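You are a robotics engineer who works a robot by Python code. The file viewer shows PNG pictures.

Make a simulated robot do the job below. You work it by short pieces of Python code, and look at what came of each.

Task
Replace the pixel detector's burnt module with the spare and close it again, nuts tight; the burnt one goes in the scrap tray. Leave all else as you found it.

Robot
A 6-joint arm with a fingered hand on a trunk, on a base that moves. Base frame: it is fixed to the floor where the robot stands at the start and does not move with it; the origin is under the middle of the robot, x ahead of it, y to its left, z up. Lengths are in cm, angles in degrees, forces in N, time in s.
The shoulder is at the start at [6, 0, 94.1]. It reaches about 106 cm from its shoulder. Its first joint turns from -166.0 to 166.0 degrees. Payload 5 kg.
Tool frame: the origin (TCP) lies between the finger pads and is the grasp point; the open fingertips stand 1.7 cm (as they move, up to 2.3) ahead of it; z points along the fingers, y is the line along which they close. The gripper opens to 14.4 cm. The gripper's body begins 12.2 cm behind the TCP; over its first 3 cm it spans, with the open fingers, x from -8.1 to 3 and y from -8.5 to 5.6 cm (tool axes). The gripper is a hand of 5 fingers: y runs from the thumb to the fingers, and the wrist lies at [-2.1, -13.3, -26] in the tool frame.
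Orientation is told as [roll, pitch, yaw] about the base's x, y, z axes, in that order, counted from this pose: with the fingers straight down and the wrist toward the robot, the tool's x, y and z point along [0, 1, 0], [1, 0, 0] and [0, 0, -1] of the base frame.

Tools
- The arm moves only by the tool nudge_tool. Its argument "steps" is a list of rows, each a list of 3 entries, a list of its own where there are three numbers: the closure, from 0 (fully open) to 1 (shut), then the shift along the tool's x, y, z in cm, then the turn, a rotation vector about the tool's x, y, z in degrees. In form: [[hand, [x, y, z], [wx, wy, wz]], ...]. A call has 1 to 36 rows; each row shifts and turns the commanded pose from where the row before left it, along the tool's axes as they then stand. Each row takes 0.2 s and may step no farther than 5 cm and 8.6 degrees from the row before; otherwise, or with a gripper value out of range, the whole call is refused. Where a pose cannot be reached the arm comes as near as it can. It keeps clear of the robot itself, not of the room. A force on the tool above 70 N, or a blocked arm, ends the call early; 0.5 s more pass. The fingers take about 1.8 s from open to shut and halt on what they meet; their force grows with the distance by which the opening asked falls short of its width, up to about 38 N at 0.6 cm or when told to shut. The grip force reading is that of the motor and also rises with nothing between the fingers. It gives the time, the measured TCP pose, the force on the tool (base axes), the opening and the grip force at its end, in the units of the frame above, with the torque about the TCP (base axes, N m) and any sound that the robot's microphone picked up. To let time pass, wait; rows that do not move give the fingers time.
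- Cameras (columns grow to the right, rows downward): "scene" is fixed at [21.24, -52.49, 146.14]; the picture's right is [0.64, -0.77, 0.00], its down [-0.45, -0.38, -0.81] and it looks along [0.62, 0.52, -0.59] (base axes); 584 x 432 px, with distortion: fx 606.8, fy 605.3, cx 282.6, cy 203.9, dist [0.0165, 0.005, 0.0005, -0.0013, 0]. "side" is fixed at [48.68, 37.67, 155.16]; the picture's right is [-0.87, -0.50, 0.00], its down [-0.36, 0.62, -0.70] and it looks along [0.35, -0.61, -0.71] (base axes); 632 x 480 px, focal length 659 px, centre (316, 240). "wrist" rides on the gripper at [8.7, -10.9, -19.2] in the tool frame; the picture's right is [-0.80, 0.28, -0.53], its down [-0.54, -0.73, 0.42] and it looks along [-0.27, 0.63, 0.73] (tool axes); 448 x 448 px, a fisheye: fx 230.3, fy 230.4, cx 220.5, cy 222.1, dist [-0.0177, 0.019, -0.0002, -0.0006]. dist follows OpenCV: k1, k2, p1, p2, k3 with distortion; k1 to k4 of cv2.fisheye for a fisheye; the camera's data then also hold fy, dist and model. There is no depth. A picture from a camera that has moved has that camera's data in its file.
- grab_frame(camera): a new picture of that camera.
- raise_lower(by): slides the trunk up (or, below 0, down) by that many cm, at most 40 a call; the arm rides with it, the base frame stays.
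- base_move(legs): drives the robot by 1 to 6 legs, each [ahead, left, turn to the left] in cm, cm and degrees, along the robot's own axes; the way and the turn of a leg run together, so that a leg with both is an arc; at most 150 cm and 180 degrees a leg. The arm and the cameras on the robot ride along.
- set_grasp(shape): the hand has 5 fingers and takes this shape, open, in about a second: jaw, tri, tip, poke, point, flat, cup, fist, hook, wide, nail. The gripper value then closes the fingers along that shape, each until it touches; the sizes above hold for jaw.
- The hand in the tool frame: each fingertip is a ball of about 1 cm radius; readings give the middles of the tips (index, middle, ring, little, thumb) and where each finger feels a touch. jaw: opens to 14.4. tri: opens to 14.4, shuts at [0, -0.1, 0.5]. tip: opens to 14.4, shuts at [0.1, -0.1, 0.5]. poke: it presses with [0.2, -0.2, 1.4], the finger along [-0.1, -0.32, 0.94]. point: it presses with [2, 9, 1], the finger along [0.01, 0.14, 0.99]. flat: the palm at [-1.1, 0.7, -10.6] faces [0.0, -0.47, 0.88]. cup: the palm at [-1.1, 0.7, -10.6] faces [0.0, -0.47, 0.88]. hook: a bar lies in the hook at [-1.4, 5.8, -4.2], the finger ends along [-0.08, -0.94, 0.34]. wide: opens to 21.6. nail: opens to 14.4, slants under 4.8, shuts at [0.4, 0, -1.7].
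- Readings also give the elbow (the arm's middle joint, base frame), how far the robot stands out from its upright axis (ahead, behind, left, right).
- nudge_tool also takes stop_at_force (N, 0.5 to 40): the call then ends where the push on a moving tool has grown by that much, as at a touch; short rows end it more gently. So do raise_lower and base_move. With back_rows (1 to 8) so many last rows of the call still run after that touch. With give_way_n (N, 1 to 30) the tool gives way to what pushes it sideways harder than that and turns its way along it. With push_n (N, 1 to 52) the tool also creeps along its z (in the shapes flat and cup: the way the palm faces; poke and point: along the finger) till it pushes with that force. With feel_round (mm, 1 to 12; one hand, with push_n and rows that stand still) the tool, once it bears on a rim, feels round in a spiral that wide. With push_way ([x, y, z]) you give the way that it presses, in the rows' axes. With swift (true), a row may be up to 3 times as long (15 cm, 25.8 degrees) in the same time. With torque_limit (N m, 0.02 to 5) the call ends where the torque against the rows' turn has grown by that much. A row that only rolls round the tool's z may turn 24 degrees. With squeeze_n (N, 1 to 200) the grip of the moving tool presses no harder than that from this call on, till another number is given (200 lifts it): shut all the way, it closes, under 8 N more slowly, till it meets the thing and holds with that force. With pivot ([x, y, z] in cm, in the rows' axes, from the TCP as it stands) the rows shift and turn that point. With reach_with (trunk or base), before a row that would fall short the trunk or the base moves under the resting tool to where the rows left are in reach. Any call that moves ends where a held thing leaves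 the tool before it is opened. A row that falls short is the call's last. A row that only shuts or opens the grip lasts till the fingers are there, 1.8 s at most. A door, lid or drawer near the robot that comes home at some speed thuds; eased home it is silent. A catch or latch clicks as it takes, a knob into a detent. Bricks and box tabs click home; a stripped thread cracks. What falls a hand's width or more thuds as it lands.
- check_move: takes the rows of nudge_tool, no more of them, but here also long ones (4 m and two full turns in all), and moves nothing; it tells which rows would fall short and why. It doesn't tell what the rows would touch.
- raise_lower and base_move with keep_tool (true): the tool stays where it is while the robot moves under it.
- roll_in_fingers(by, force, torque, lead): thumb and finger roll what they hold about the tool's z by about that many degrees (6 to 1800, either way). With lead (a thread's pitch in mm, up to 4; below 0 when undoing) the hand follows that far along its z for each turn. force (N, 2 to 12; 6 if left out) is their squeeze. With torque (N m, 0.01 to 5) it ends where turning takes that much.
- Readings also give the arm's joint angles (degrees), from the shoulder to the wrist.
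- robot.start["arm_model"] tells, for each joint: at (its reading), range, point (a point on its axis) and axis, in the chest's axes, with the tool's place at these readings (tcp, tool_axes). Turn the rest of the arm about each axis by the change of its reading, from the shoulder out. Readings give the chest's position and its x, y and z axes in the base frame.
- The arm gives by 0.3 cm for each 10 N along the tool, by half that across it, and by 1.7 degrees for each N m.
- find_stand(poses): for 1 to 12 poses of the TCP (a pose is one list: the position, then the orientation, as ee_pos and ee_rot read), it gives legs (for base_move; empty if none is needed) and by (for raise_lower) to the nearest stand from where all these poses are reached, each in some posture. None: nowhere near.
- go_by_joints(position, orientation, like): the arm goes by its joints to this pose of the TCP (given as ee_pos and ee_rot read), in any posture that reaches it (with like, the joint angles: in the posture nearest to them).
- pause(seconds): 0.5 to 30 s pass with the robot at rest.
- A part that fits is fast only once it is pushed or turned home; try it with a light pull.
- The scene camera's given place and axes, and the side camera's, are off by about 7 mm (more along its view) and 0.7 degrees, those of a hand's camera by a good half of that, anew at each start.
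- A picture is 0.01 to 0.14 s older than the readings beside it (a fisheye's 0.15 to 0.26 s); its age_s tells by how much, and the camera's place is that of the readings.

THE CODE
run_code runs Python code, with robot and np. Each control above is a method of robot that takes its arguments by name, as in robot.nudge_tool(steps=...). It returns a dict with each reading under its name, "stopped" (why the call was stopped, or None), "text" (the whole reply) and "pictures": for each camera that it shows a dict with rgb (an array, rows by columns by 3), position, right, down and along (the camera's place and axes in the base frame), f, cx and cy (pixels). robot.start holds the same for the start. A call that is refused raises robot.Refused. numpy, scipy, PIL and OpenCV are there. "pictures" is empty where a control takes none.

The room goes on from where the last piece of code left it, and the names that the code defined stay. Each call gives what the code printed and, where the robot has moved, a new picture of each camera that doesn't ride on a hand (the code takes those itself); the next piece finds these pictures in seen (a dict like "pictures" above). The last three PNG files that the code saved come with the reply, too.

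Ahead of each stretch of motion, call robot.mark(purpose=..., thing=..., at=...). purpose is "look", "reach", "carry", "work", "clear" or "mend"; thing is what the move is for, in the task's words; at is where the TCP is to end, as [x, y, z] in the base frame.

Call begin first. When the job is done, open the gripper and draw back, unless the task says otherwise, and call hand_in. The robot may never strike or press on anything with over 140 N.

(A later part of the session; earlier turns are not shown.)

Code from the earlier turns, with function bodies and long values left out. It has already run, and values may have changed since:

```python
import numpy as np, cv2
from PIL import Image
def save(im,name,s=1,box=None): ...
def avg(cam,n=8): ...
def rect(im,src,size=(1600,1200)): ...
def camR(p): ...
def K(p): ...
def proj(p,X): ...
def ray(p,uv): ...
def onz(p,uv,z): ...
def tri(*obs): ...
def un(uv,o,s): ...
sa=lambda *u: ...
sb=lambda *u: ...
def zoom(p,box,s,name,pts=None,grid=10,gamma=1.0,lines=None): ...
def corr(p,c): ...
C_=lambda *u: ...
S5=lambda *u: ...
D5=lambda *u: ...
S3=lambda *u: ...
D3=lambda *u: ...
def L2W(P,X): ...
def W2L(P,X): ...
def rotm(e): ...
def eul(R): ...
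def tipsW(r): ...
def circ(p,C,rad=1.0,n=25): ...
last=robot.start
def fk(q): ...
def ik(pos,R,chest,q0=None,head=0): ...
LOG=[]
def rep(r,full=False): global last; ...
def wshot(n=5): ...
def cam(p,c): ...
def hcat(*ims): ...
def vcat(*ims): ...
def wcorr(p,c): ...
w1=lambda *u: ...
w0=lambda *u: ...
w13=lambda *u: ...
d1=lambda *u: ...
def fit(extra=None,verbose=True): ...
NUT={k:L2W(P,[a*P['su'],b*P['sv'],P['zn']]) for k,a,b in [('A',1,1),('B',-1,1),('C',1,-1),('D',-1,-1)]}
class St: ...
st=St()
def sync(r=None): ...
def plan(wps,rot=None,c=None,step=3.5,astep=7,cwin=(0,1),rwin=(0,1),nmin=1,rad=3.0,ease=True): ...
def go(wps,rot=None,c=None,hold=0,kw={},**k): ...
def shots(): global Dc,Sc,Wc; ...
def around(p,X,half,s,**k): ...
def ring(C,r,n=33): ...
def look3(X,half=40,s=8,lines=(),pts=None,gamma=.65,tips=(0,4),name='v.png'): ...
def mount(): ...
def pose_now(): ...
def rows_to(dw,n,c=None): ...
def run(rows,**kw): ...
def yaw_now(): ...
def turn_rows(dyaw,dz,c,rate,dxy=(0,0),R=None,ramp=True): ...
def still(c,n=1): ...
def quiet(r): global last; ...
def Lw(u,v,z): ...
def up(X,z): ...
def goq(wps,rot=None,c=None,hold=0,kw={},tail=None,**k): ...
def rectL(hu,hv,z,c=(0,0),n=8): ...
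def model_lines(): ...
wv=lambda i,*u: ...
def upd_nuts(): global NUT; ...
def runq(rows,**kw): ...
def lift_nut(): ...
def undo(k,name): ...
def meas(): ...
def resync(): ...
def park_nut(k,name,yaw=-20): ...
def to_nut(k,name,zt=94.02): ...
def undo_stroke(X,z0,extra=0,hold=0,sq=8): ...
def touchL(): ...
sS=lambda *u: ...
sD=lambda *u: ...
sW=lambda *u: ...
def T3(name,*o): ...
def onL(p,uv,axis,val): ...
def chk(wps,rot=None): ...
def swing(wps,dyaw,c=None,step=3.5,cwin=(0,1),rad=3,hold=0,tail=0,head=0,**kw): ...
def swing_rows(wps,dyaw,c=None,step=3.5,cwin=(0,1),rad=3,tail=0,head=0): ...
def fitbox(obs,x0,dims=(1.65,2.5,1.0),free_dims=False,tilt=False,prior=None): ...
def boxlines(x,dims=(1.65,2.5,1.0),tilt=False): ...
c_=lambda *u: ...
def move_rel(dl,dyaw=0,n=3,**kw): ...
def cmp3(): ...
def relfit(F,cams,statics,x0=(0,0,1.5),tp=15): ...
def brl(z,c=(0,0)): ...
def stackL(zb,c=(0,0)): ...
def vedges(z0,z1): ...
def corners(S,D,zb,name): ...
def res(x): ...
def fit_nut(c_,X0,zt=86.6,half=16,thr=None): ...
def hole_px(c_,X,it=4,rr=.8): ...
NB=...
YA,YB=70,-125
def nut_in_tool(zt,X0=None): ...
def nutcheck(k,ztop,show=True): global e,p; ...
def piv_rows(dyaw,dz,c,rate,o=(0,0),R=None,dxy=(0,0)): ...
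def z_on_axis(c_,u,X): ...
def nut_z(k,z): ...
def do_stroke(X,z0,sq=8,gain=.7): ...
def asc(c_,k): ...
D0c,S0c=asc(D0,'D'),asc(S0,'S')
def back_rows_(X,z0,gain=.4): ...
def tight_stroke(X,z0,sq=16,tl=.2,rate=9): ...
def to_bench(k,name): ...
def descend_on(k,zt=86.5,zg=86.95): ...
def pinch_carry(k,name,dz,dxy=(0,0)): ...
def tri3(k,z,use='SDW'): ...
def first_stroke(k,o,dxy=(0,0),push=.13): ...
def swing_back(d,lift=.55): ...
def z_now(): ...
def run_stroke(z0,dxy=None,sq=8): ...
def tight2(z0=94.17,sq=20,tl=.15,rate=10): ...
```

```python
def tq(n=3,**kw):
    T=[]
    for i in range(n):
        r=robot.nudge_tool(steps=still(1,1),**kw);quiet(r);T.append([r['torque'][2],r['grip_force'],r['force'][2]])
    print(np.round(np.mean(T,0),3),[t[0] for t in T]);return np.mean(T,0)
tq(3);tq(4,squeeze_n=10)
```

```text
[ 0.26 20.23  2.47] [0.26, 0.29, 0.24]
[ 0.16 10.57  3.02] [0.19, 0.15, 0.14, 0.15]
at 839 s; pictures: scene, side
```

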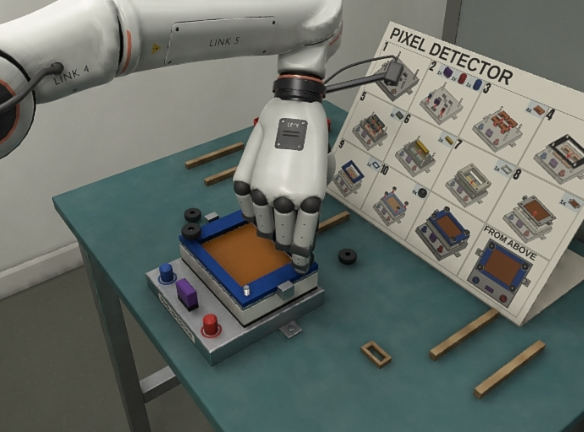

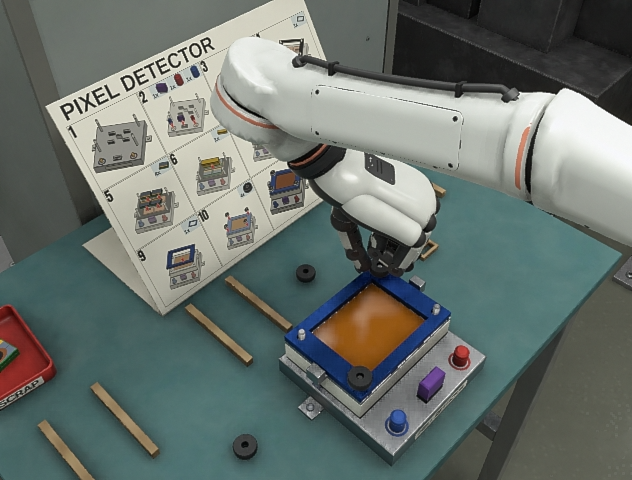

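```python
import linecache
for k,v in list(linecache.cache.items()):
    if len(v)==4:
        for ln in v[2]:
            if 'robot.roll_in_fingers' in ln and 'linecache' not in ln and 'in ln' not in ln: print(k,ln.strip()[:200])
print(LOG[5]['text']);print(LOG[7]['text'])
```

```text
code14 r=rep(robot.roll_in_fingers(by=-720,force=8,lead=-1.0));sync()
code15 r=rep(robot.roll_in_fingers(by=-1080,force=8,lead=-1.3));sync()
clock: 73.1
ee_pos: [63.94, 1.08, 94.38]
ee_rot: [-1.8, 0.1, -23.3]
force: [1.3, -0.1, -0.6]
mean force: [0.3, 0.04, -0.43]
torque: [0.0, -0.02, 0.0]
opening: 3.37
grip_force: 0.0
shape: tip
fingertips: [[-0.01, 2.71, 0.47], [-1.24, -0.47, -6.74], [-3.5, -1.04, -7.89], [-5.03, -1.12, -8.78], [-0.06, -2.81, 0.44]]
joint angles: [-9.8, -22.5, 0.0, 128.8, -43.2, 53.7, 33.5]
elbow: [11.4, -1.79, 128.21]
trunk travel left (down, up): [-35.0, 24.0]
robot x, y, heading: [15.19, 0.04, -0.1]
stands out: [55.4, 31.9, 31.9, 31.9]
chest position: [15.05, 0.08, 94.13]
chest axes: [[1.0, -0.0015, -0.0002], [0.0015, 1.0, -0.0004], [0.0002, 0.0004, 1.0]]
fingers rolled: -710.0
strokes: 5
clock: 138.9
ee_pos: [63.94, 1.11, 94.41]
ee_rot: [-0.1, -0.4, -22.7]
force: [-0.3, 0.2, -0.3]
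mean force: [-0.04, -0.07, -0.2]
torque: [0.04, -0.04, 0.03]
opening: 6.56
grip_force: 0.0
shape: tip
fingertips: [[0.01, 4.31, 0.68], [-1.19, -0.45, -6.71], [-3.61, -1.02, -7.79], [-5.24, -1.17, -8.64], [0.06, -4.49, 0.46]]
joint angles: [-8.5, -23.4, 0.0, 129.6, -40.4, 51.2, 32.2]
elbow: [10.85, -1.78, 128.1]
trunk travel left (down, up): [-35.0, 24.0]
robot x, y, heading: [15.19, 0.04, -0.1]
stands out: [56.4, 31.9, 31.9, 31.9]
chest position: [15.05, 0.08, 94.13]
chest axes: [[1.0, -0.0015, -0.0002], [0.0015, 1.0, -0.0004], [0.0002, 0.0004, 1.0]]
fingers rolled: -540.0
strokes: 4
at 839 s; pictures: none, as the robot has not moved
```

```python
robot.mark(purpose='clear',thing='the far-right nut',at=[69.35,-14.7,97.5])
runq(still(.71),squeeze_n=8)
print(st.p,eul(st.R),meas())
st.p=.5*(st.p+np.array(last['ee_pos']))
rr=to_bench('A','the far-left nut on the bench')
shots()
look3(NB['A'],half=30,s=10,name='v.png',lines=[ring(NB['A'],1.3),ring(NB['A'],.35)])
Image.fromarray(hcat(*[around(c_,up(NUT['C'],93),16,14,gamma=.65,lines=[ring(up(NUT['C'],93.5),1.3),ring(up(NUT['C'],93.5),.35)]) for c_ in (S0c,Sc,D0c,Dc)])).save('w.png')
```

```text
t 840.4 p [69.3, -14.75, 93.93] [0.1, 0.1, -152.8] F [0.1, 0.68, 0.91] T [0.02, -0.06, -0.02] op 4.25 g 0.2 touch None [] 
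[ 69.41 -14.89  94.39] [   0.    0. -153.] (array([ 69.45, -14.7 ,  93.93]), array([   0.34,    0.25, -152.73]))
t 847.0 p [72.92, 11.26, 88.48] [-0.3, 0.1, 70.1] F [-0.4, 0.2, 0.5] T [0.01, -0.05, 0.01] op 4.23 g 0.0 touch None [] 
cmd [72.95 11.17 88.8 ] [ 0.  0. 70.] (array([73.06, 11.07, 86.35]), array([-0.13, -0.02,  2.21]), array([211.24, 277.55]), array([72.95, 11.15, 88.56]), array([-0.13,  0.23, 70.08]))
box (162, 182, 222, 242) s 10
box (214, 414, 274, 474) s 10
box (180, 247, 240, 307) s 10
box (287, 242, 319, 274) s 14
box (287, 242, 319, 274) s 14
box (364, 251, 396, 283) s 14
box (364, 251, 396, 283) s 14
at 847 s; pictures: scene, side, v.png, w.png
```

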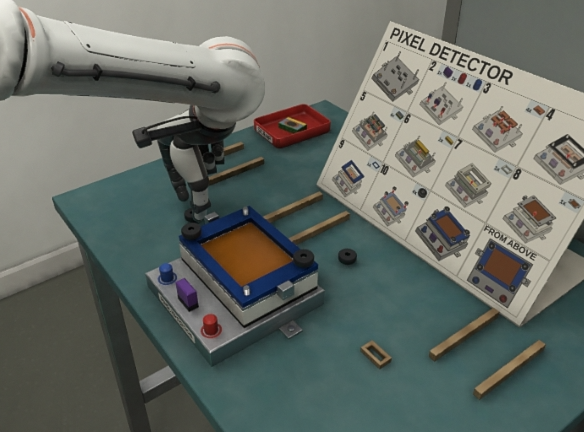

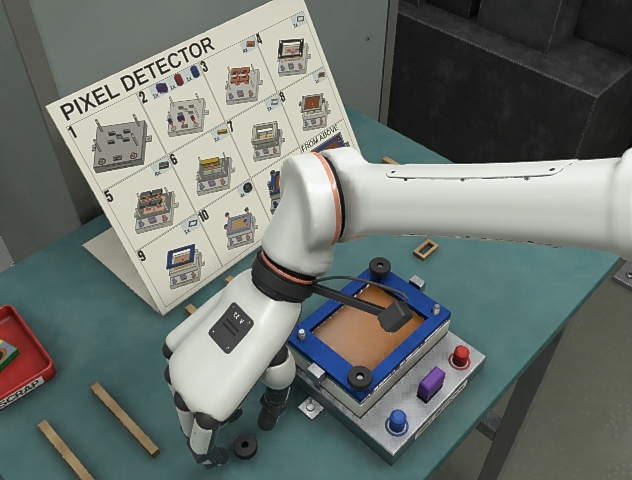

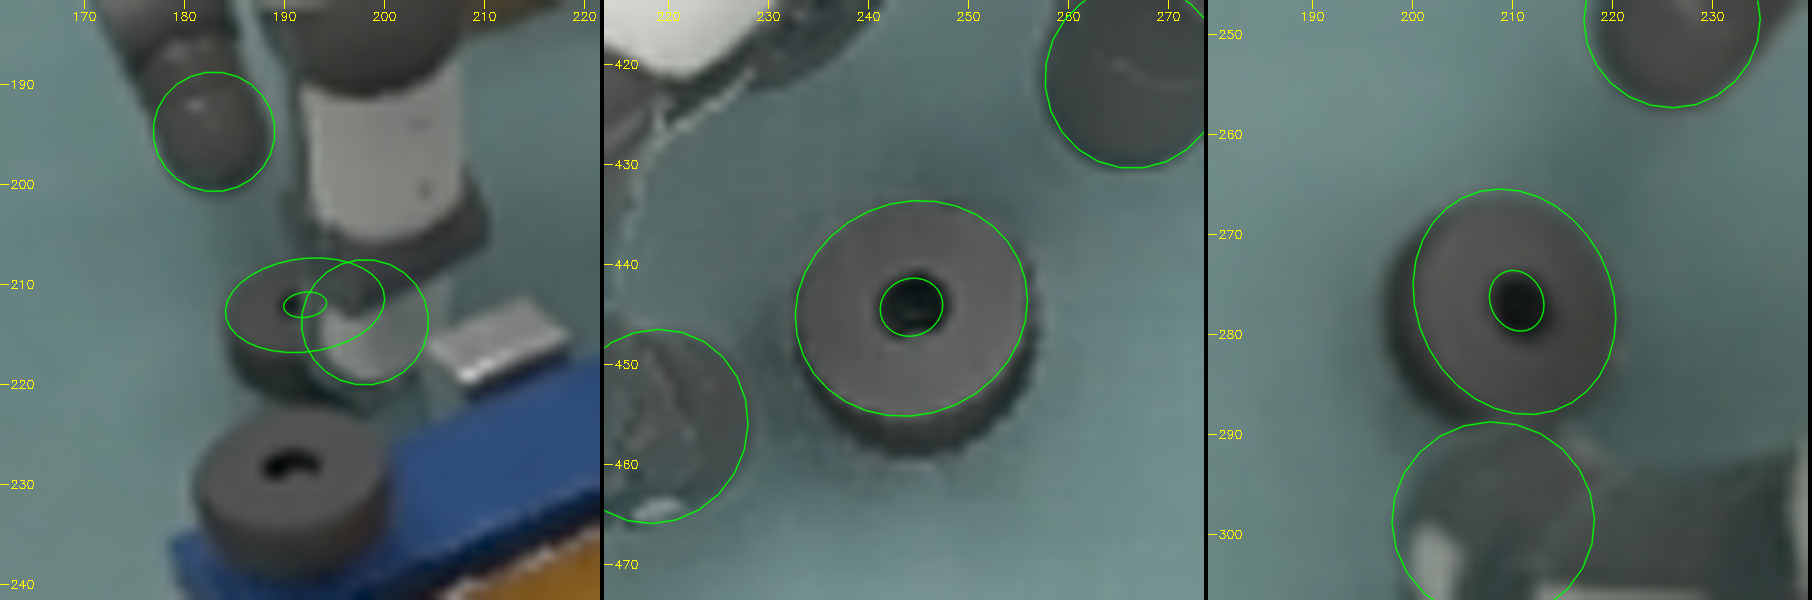

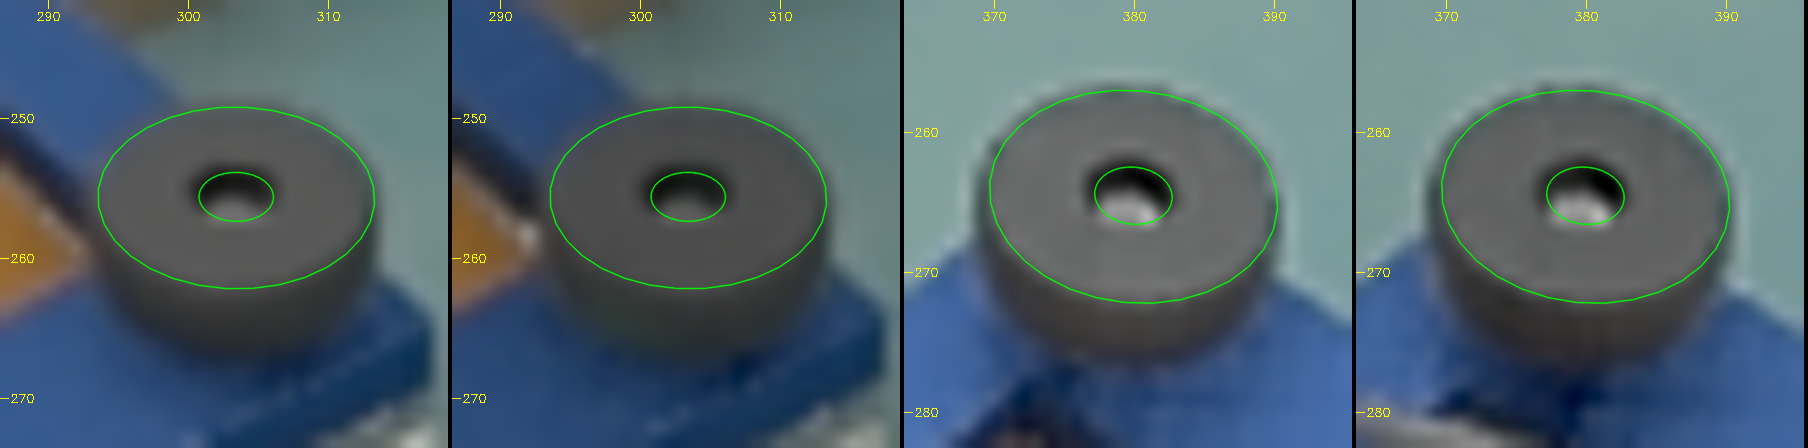

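```python
rr=descend_on('A',zg=86.82)
o=rr[1];pz=rr[3][2]
if abs(o[0])<.15 and abs(o[1])<.35:
    dz=min(0,86.9-pz) if pz>87.0 and not last['stopped'] else 0
    X=pinch_carry('A','the far-left nut',dz)
    tri3('A',95.1,'DW')
```

```text
nut [72.97 11.03 86.5 ] [-0.06 -0.1   2.06]
d [ 0.02 -0.12 -1.74]
t 848.6 p [72.92, 11.18, 86.82] [-0.3, 0.1, 70.1] F [-0.2, 1.0, 0.0] T [0.0, -0.01, 0.01] op 4.23 g 0.1 touch None [] 
(array([72.95, 11.03, 86.5 ]), array([ 0.  , -0.07,  0.27]), array([219.45, 273.16]), array([72.98, 11.1 , 86.77]), array([-0.13,  0.18, 69.94]))
t 849.9 p [72.91, 11.18, 86.83] [-0.3, 0.1, 70.0] F [-0.06, -0.19, 0.26] T [-0.04, 0.0, 0.01] op 2.13 g 7.7 touch [[0.0, 1.22, 0.65], None, None, None, [0.17, -1.31, 0.43]] [] 
[0.13, 2.14, 0.58] [0.01, -2.14, 0.33] (array([73.03, 11.1 , 86.5 ]), array([-0.06,  0.02,  0.28]), array([220.08, 272.73]), array([72.97, 11.11, 86.78]), array([-0.13,  0.16, 69.94]))
t 852.6 p [72.25, -1.27, 95.64] [0.1, -0.1, 70.0] F [0.4, -0.4, -0.6] T [-0.01, 0.01, 0.01] op 2.09 g 8.0 touch [[0.04, 1.27, 0.59], None, None, None, [0.07, -1.31, 0.53]] [] 
TCP [72.4  -1.23 95.66] [ 0.2  -0.18 70.09] D+W [-0.45 -0.05 95.37] [0.09 0.09] tool [ 0.05 -0.08  0.29] uW [219.83 273.2 ]
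S+W [-1.43 -0.45 96.71] [0.25 0.25]
box (220, 175, 268, 223) s 13
box (277, 300, 325, 348) s 13
box (194, 251, 242, 299) s 13
DW [-0.45 -0.05 95.37] [0.09 0.09]
at 853 s; pictures: scene, side, v.png
```

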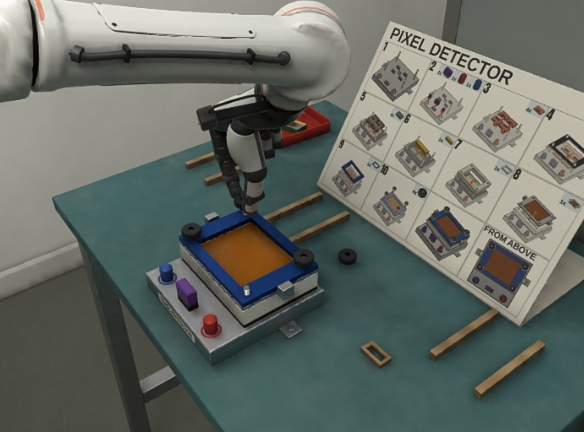

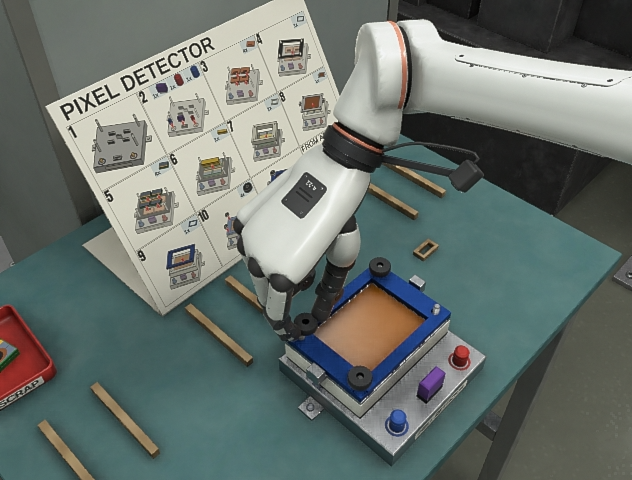

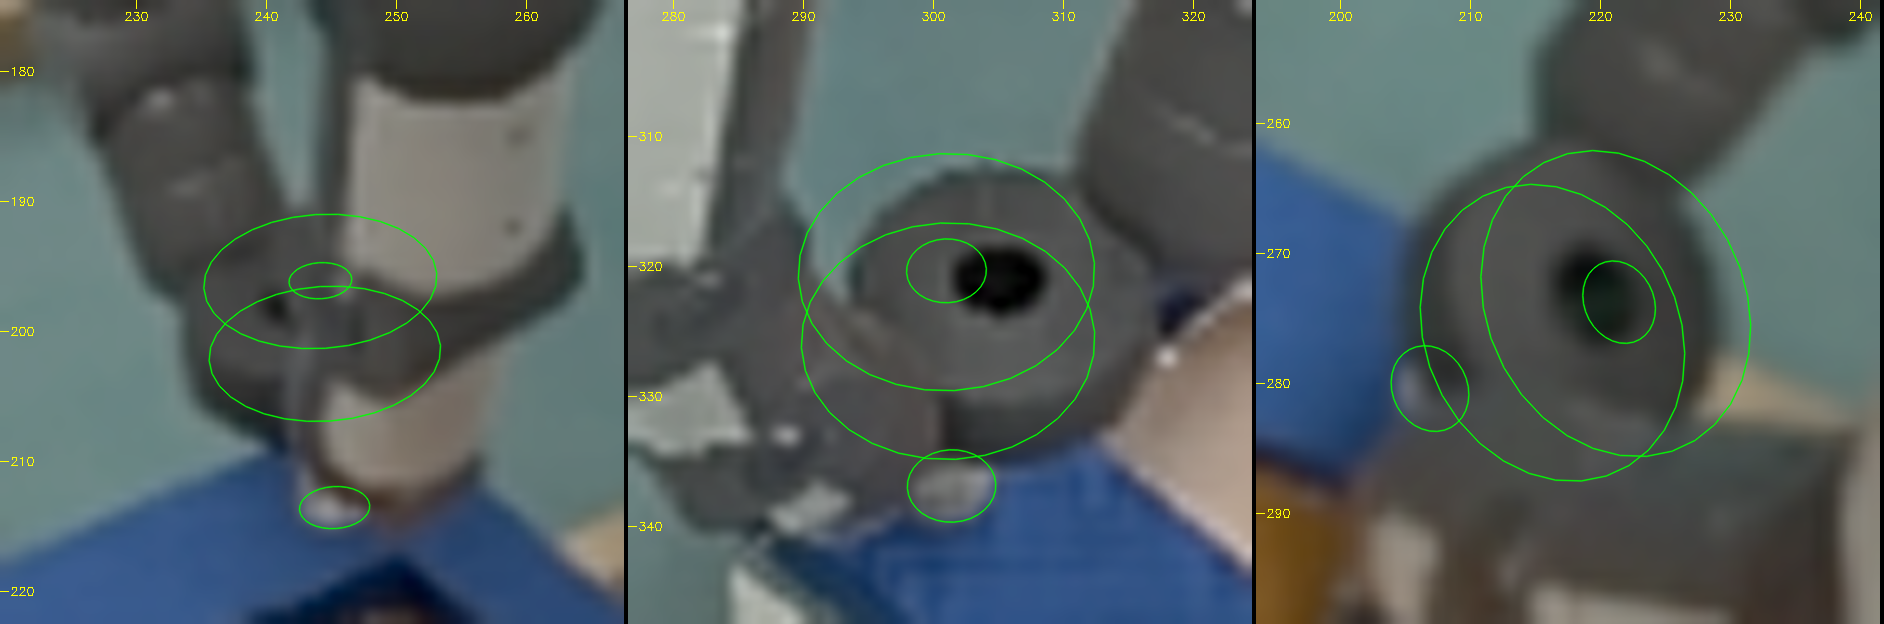

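```python
r=runq(rows_to([.43,.02,-.4],2)+still(1,1),stop_at_force=2.5)
X=nutcheck('A',94.85)
```

```text
t 853.6 p [72.82, -1.13, 95.25] [0.0, 0.0, 70.0] F [-0.1, 0.0, 0.4] T [-0.01, -0.02, -0.01] op 2.09 g 7.9 touch [[0.01, 1.36, 0.59], None, None, None, [0.1, -1.31, 0.46]] [] 
TCP [73.01 -1.33 95.25] [ 0.14  0.01 70.09] D+W [ 0.23 -0.11 94.83] [0.1 0.1] tool [ 0.   -0.01  0.42] uW [219.82 273.17]
S+W [ 0.39  0.03 94.57] [0.12 0.12]
box (220, 177, 268, 225) s 13
box (277, 301, 325, 349) s 13
box (190, 249, 238, 297) s 13
at 854 s; pictures: scene, side, v.png
```

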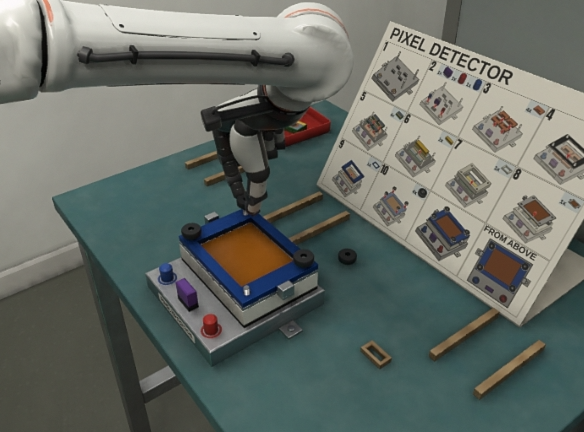

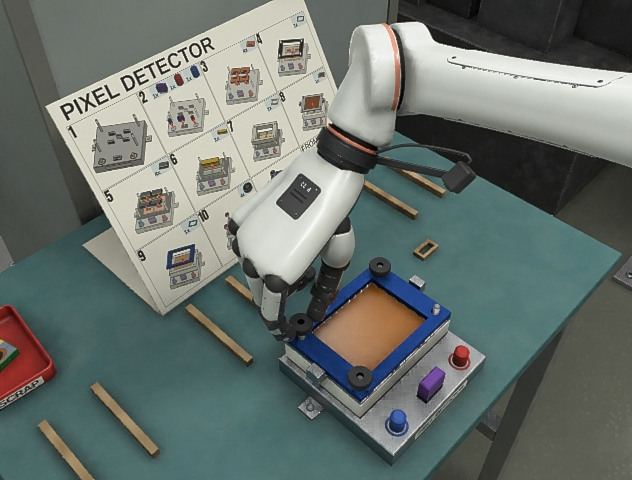

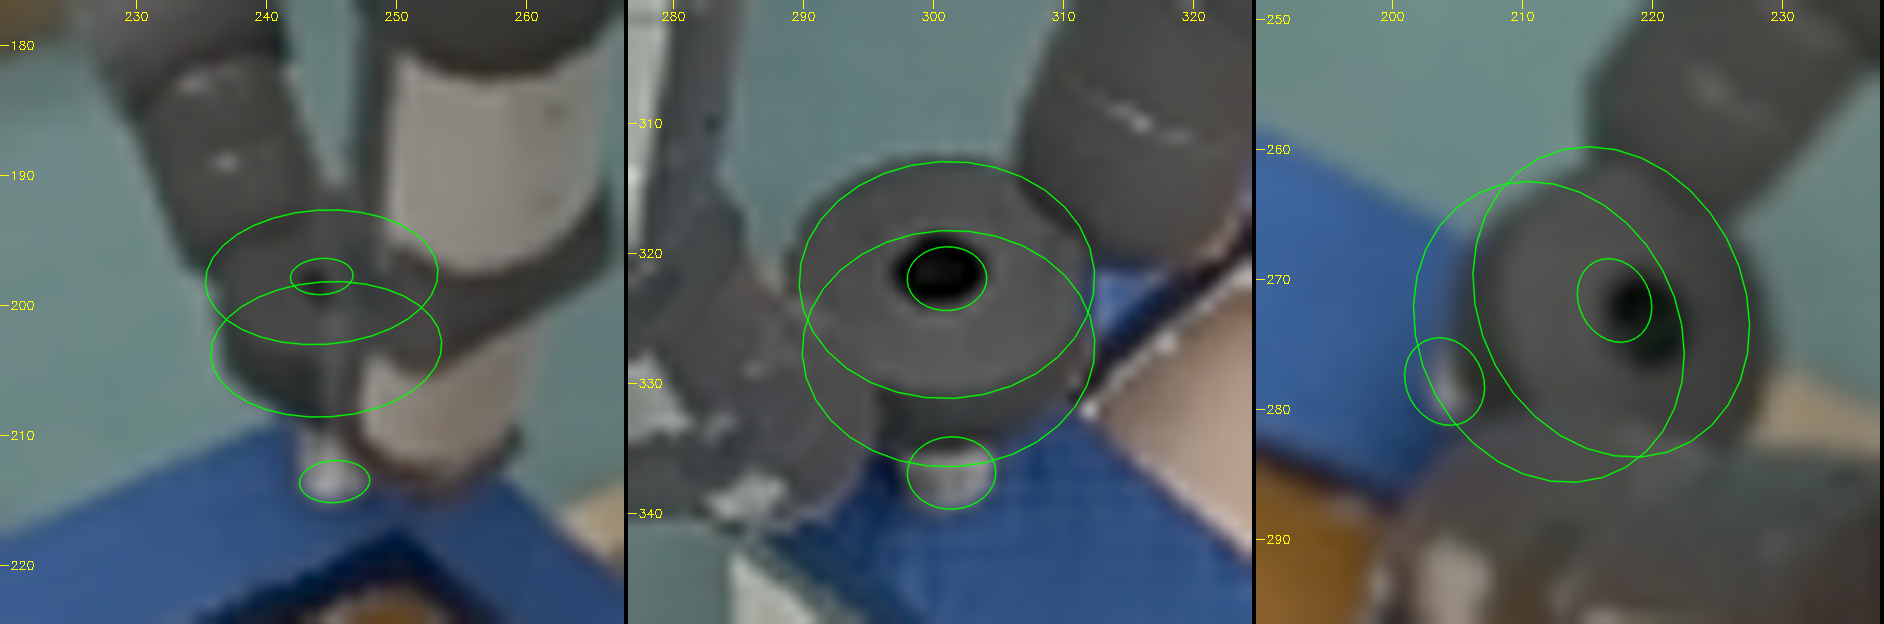

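```python
r=runq(rows_to([-.06,.02,-.2],1)+rows_to([0,0,-.75],7)+still(1,2),stop_at_force=3.5)
X=nutcheck('A',94.1);print(nut_z('A',94.1)[0])
```

```text
t 855.2 p [72.89, -1.21, 94.71] [0.1, 0.0, 70.0] F [-2.0, 1.1, 0.4] T [0.04, -0.01, -0.01] op 2.11 g 8.2 touch [[0.08, 1.36, 0.61], None, None, None, [0.16, -1.35, 0.53]] [] stopped in row 6: the force on the tool changed by as much as was aske
TCP [72.99 -1.15 94.64] [ 0.11 -0.18 70.12] D+W [ 0.08  0.04 94.39] [0.08 0.08] tool [ 0.11 -0.09  0.25] uW [219.36 272.9 ]
S+W [ 0.46  0.27 93.82] [0.07 0.07]
box (221, 181, 269, 229) s 13
box (277, 305, 325, 353) s 13
box (190, 251, 238, 299) s 13
[94.31, 0.04, 300.8, 324.8]
at 855 s; pictures: scene, side, v.png
```

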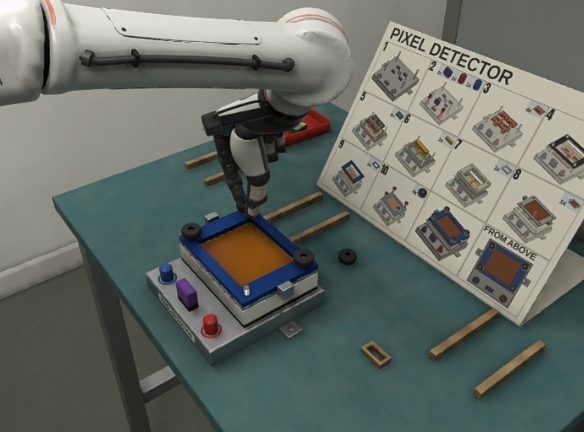

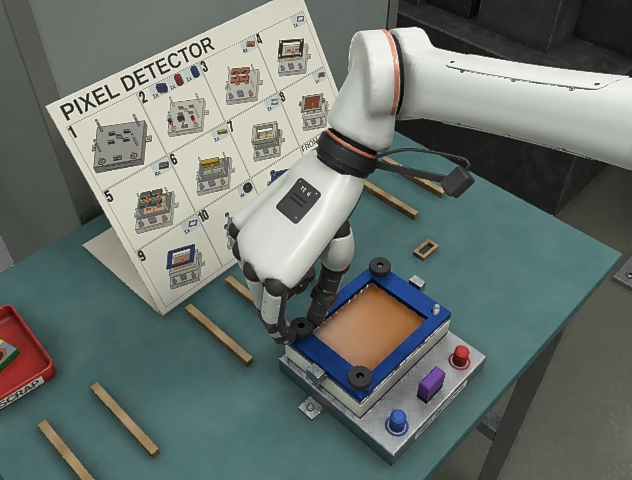

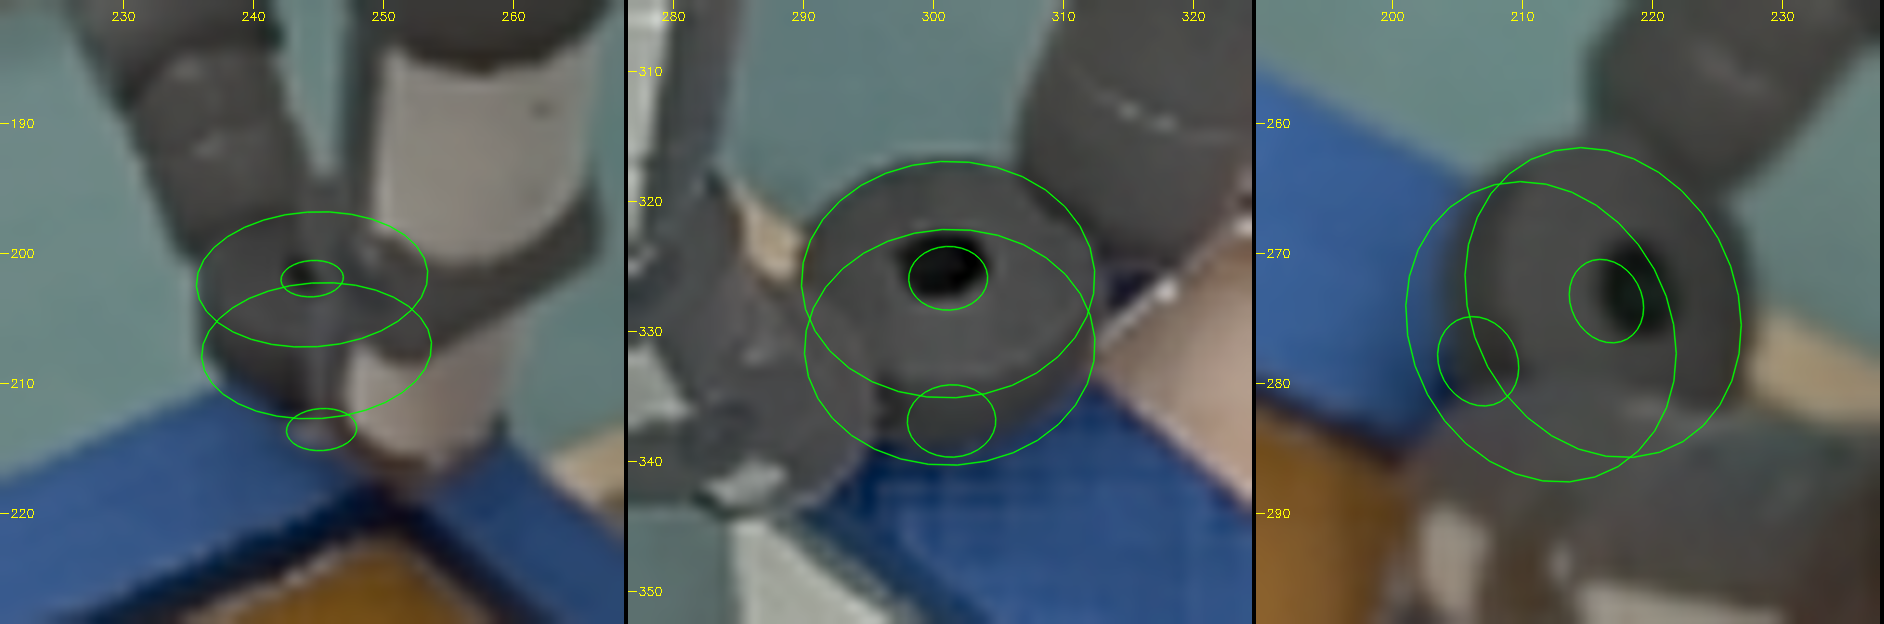

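```python
r=runq(rows_to([-.07,.04,-.08],1)+rows_to([0,0,-.24],3)+still(1,2),stop_at_force=5)
X=nutcheck('A',94.1);print(nut_z('A',94.1)[0])
```

```text
t 856.6 p [72.69, -1.03, 94.5] [0.1, 0.0, 70.0] F [-3.73, 0.39, 1.95] T [-0.04, 0.01, 0.04] op 2.19 g 7.6 touch [[0.05, 1.38, 0.67], None, None, None, [0.09, -1.32, 0.39]] [] 
TCP [72.85 -1.19 94.5 ] [ 0.26 -0.04 70.  ] D+W [ 0.02  0.03 94.18] [0.04 0.04] tool [ 0.05 -0.03  0.32] uW [219.32 272.82]
S+W [ 0.1   0.12 94.  ] [0.07 0.07]
box (221, 181, 269, 229) s 13
box (277, 305, 325, 353) s 13
box (191, 251, 239, 299) s 13
[94.11, 0.0, 301.1, 325.8]
at 857 s; pictures: scene, side, v.png
```

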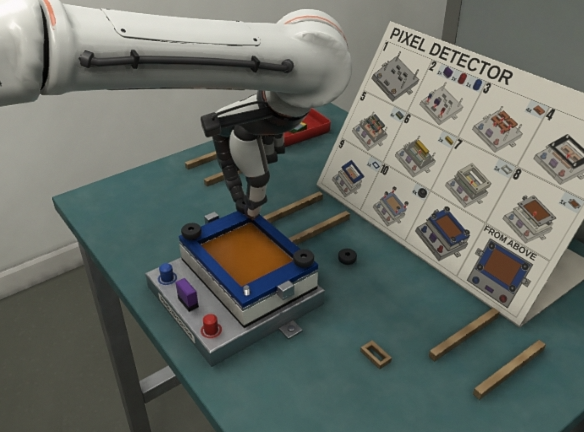

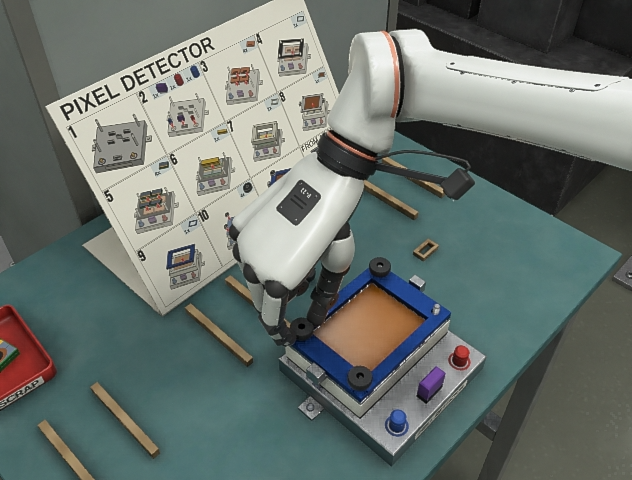

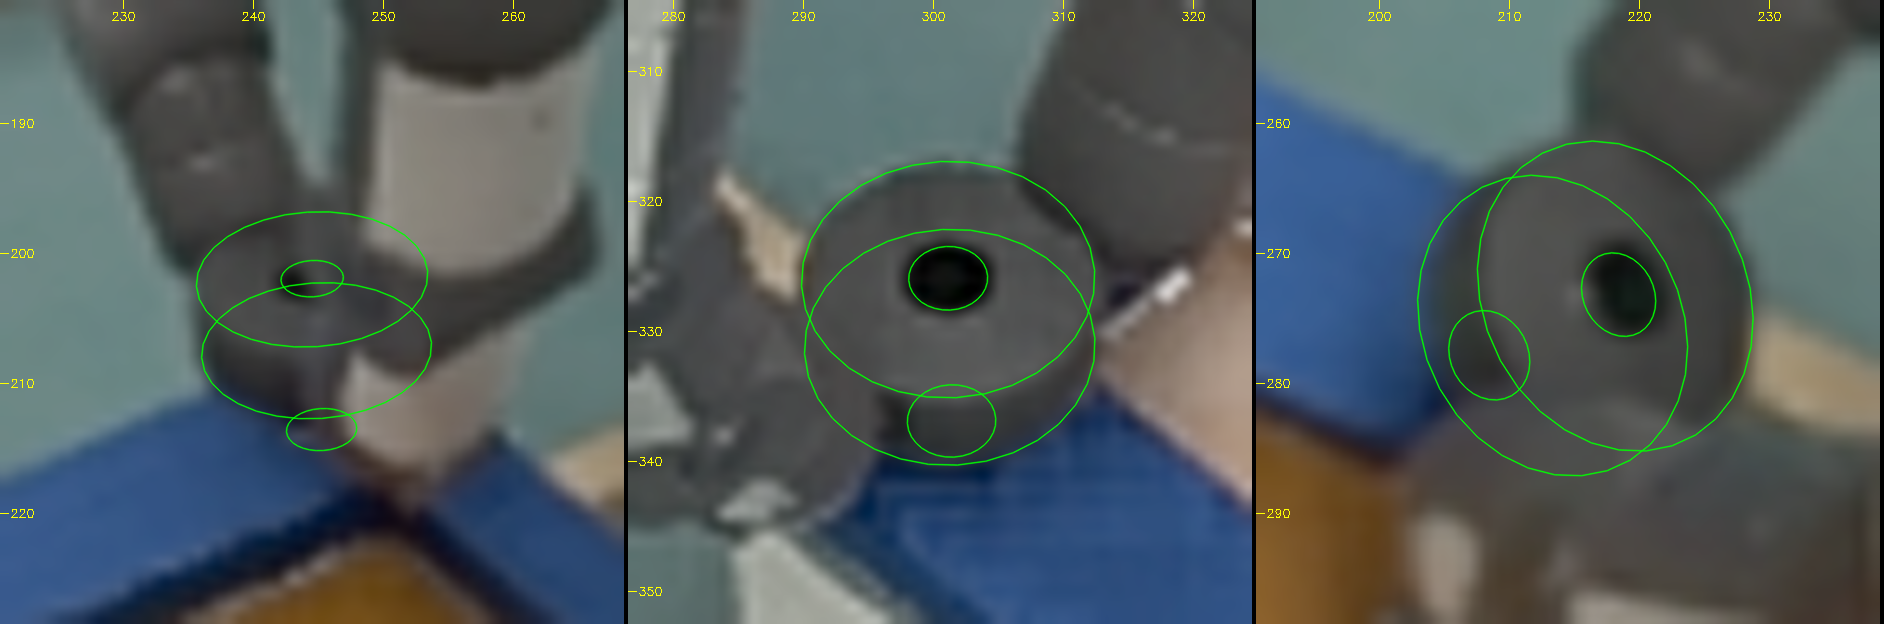

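```python
robot.mark(purpose='work',thing='the far-left nut',at=[float(v) for v in up(NUT['A'],94.1)])
oA=(0.06,-.03)
r=first_stroke('A',oA,dxy=(-.08,.0),push=.02)
zz=nut_z('A',94.0)[0]
if not r['stopped'] and abs(r['torque'][2])<.1:
    o3=st.R@np.array([oA[0],oA[1],0]);F=np.array(r['mean force'])
    for i,z0 in enumerate((94.42,94.35,94.3)):
        r=run_stroke(z0,dxy=(o3[:2]+F[:2]*.006) if i==0 else None)
        print(meas(),nut_z('A',93.95-.07*i)[0])
        if r['stopped']: break
    X=nutcheck('A',93.8)
```

```text
t 861.1 p [72.8, -1.21, 94.33] [0.6, 0.1, -125.0] F [-1.57, 0.9, 3.18] T [-0.06, 0.04, 0.07] op 2.19 g 7.8 touch [[-0.05, 1.29, 0.59], None, None, None, [-0.03, -1.28, 0.35]] [] 
TCP [72.86 -1.07 94.42] [   0.75    0.09 -124.9 ] D+W [-0.    0.08 94.22] [0.05 0.05] tool [-0.03  0.12  0.2 ] uW [220.46 272.07]
S+W [-0.38  0.26 93.89] [0.26 0.26]
box (221, 182, 269, 230) s 13
box (277, 305, 325, 353) s 13
box (193, 249, 241, 297) s 13
[[94.12, 0.02, 300.9, 325.8], [93.96, 0.62, 240.3, 203.0], [94.13, -0.12, 220.5, 272.1]]
t 870.4 p [72.81, -1.2, 94.23] [0.4, 0.3, -125.1] F [-1.48, -2.08, 1.67] T [-0.02, 0.07, -0.02] op 2.21 g 7.5 touch [[0.13, 1.34, 0.6], None, None, None, [-0.06, -1.21, 0.4]] [] 
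(array([72.7 , -1.09, 94.15]), array([   0.53,    0.29, -125.18])) [93.99, 0.04, 300.8, 326.5]
t 880.2 p [72.88, -1.2, 94.23] [0.1, 0.1, -125.2] F [-3.56, -1.72, 1.43] T [-0.03, 0.03, 0.04] op 2.34 g 8.2 touch [[0.22, 1.26, 0.65], None, None, None, [0.02, -1.43, 0.43]] [] 
(array([72.71, -1.14, 94.31]), array([   0.17,    0.2 , -125.18])) [93.96, 0.01, 301.1, 326.7]
t 889.3 p [72.88, -1.03, 94.15] [0.2, 0.2, -124.8] F [-1.8, -1.32, 1.45] T [-0.03, 0.03, 0.01] op 2.45 g 8.1 touch [[0.23, 1.35, 0.59], None, None, None, [-0.04, -1.27, 0.41]] [] 
(array([72.8 , -0.95, 94.18]), array([   0.38,    0.22, -124.79])) [93.86, 0.02, 301.0, 327.1]
TCP [72.8  -0.95 94.18] [   0.38    0.22 -124.79] D+W [-0.05  0.2  94.08] [0.09 0.09] tool [-0.02  0.11  0.1 ] uW [220.77 272.12]
S+W [-0.64  0.24 93.3 ] [0.15 0.15]
box (221, 183, 269, 231) s 13
box (277, 307, 325, 355) s 13
box (192, 248, 240, 296) s 13
at 889 s; pictures: scene, side, v.png
```

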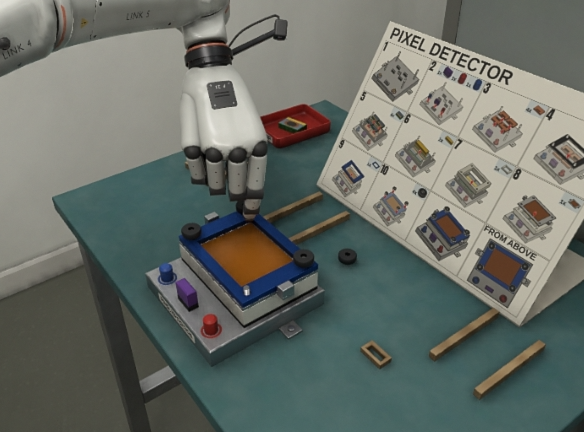

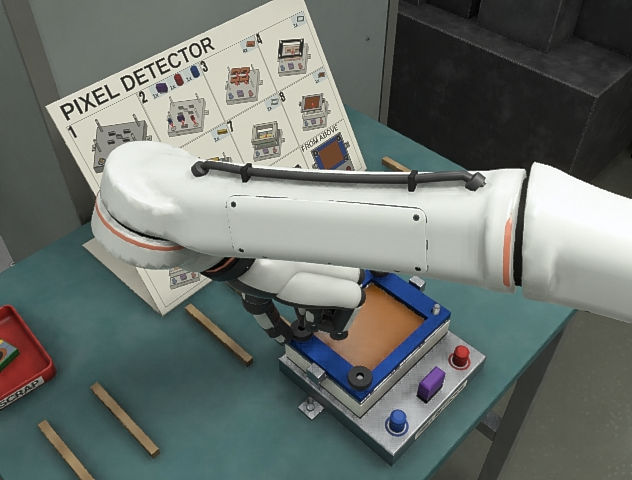

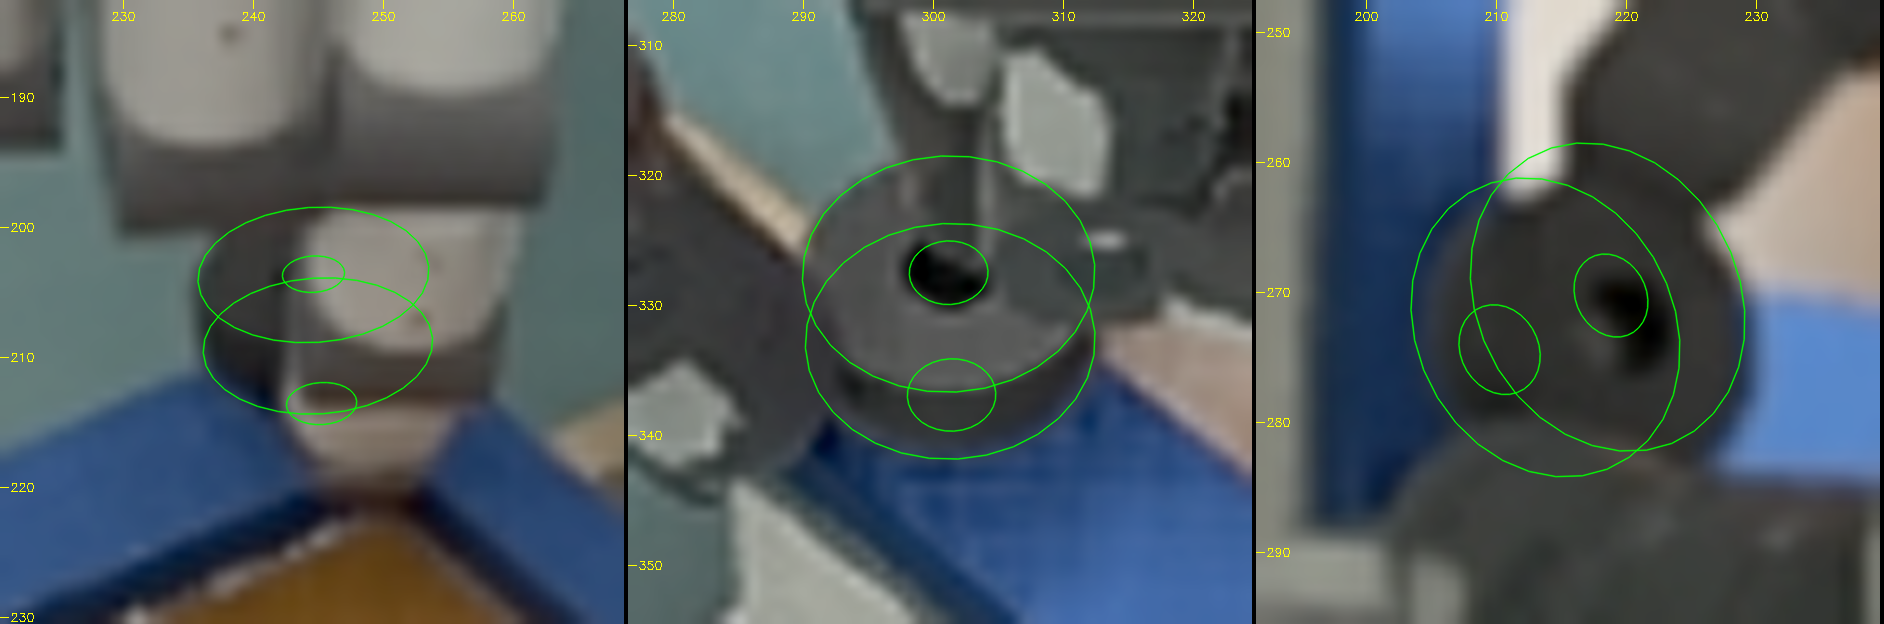

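```python
for i,z0 in enumerate((94.28,94.26,94.24)):
    r=run_stroke(z0)
    print(meas(),nut_z('A',93.78-.065*i)[0])
    if r['stopped']: break
X=nutcheck('A',93.62)
```

```text
t 898.6 p [72.79, -1.22, 94.31] [0.0, 0.4, -124.9] F [-2.89, 0.59, 2.0] T [0.02, 0.01, 0.01] op 2.42 g 7.7 touch [[0.21, 1.33, 0.5], None, None, None, [-0.18, -1.4, 0.41]] [] 
(array([72.6 , -1.05, 94.19]), array([   0.12,    0.4 , -124.87])) [93.85, 0.01, 301.1, 327.2]
t 908.0 p [72.69, -1.24, 94.13] [-0.1, 0.2, -124.8] F [-1.17, -0.17, 2.11] T [-0.03, -0.03, 0.02] op 2.15 g 6.8 touch [[-0.02, 1.43, 0.63], None, None, None, [0.08, -1.46, 0.38]] [] 
(array([72.79, -1.07, 94.12]), array([   0.03,    0.25, -124.8 ])) [93.81, 0.02, 301.0, 327.4]
t 917.3 p [72.74, -0.97, 94.12] [0.0, 0.4, -125.1] F [-2.01, 2.1, 3.33] T [0.06, 0.04, 0.05] op 2.42 g 7.9 touch [[-0.02, 1.41, 0.49], None, None, None, [0.09, -1.23, 0.52]] [] 
(array([72.74, -0.99, 94.21]), array([   0.2 ,    0.5 , -124.89])) [94.15, 0.06, 300.6, 325.6]
TCP [72.74 -0.99 94.21] [   0.2     0.5  -124.89] D+W [ 0.02  0.14 94.31] [0.07 0.07] tool [ 0.1   0.05 -0.1 ] uW [220.76 271.45]
S+W [-0.6   0.19 93.54] [0.17 0.17]
box (221, 184, 269, 232) s 13
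box (277, 308, 325, 356) s 13
box (190, 249, 238, 297) s 13
at 917 s; pictures: scene, side, v.png
```

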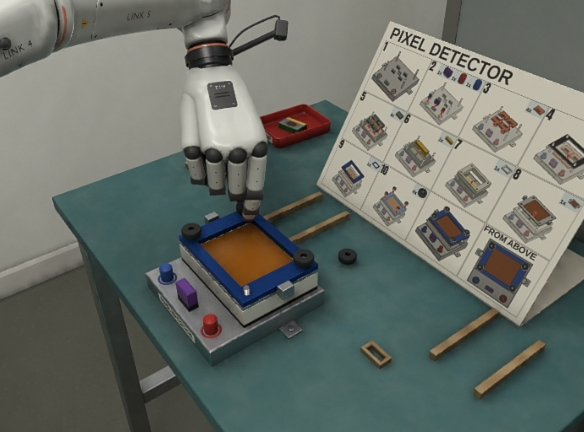

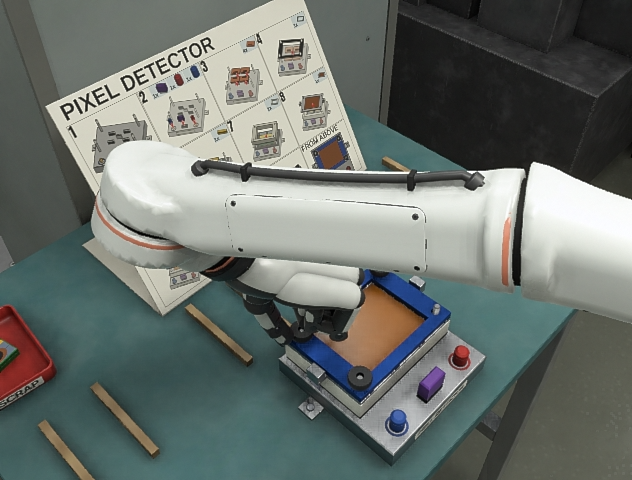

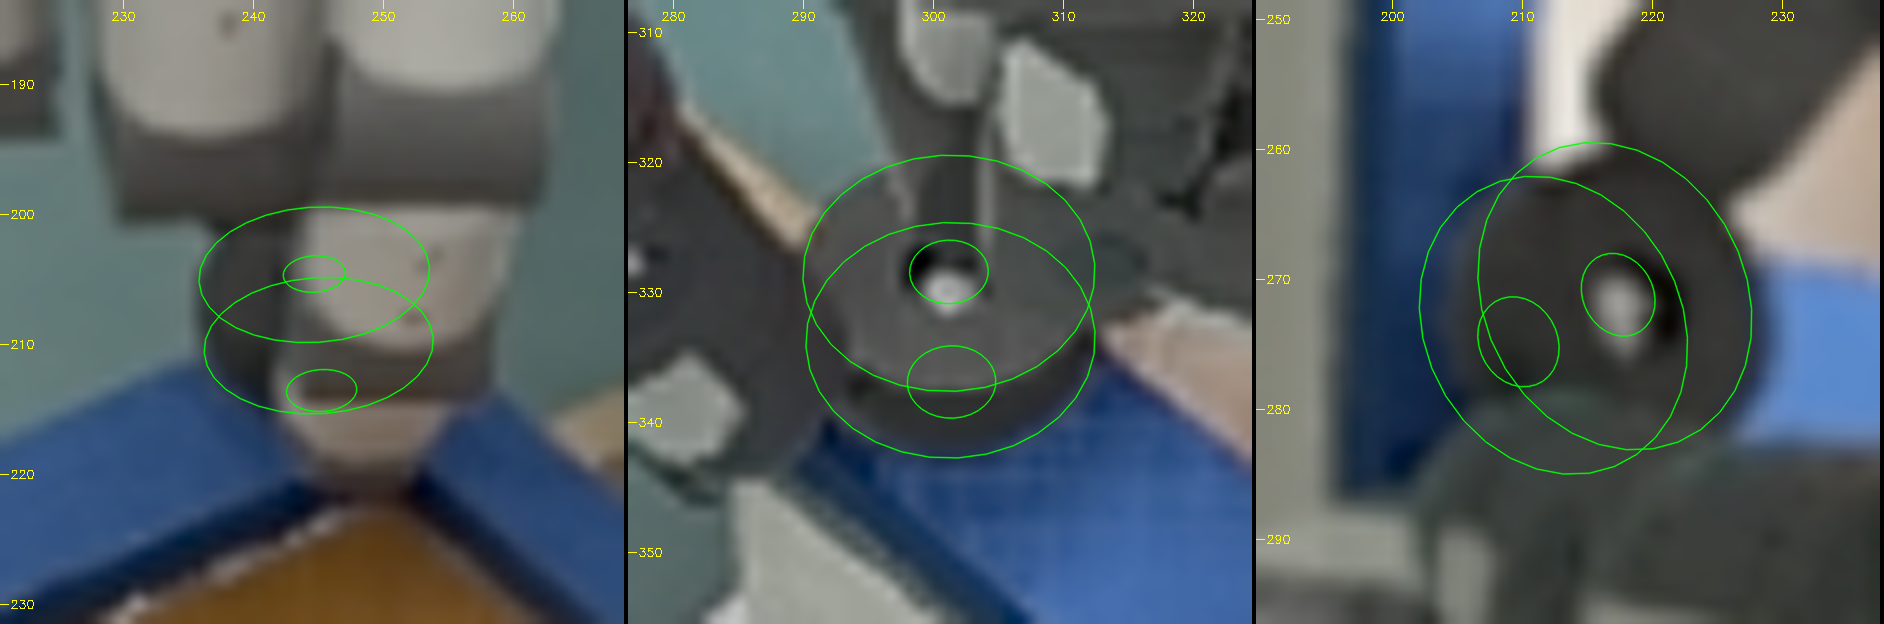

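```python
r=tight2(z0=94.17,tl=.19,rate=11)
T=tq(2)
X=nutcheck('A',93.55)
```

```text
t 923.5 p [72.77, -1.13, 94.15] [0.0, -0.1, 69.9] F [-0.1, -0.3, 0.3] T [-0.02, -0.05, -0.04] op 2.29 g 19.4 touch [[0.18, 1.44, 0.56], None, None, None, [-0.02, -1.17, 0.48]] [] 
t 928.1 p [72.78, -1.18, 94.26] [-0.2, 0.2, -125.1] F [1.57, 1.27, 2.38] T [0.0, 0.0, 0.05] op 2.2 g 19.6 touch [[0.13, 1.3, 0.69], None, None, None, [-0.03, -1.27, 0.69]] [] 
None
[ 0.06 20.15  1.9 ] [0.06, 0.05]
TCP [72.66 -1.   94.24] [   0.03    0.18 -125.  ] D+W [ 0.07  0.11 94.  ] [0.18 0.18] tool [ 0.22 -0.01  0.24] uW [217.59 273.17]
S+W [-0.79  0.15 92.74] [0.15 0.15]
box (221, 184, 269, 232) s 13
box (277, 308, 325, 356) s 13
box (189, 249, 237, 297) s 13
at 929 s; pictures: scene, side, v.png
```

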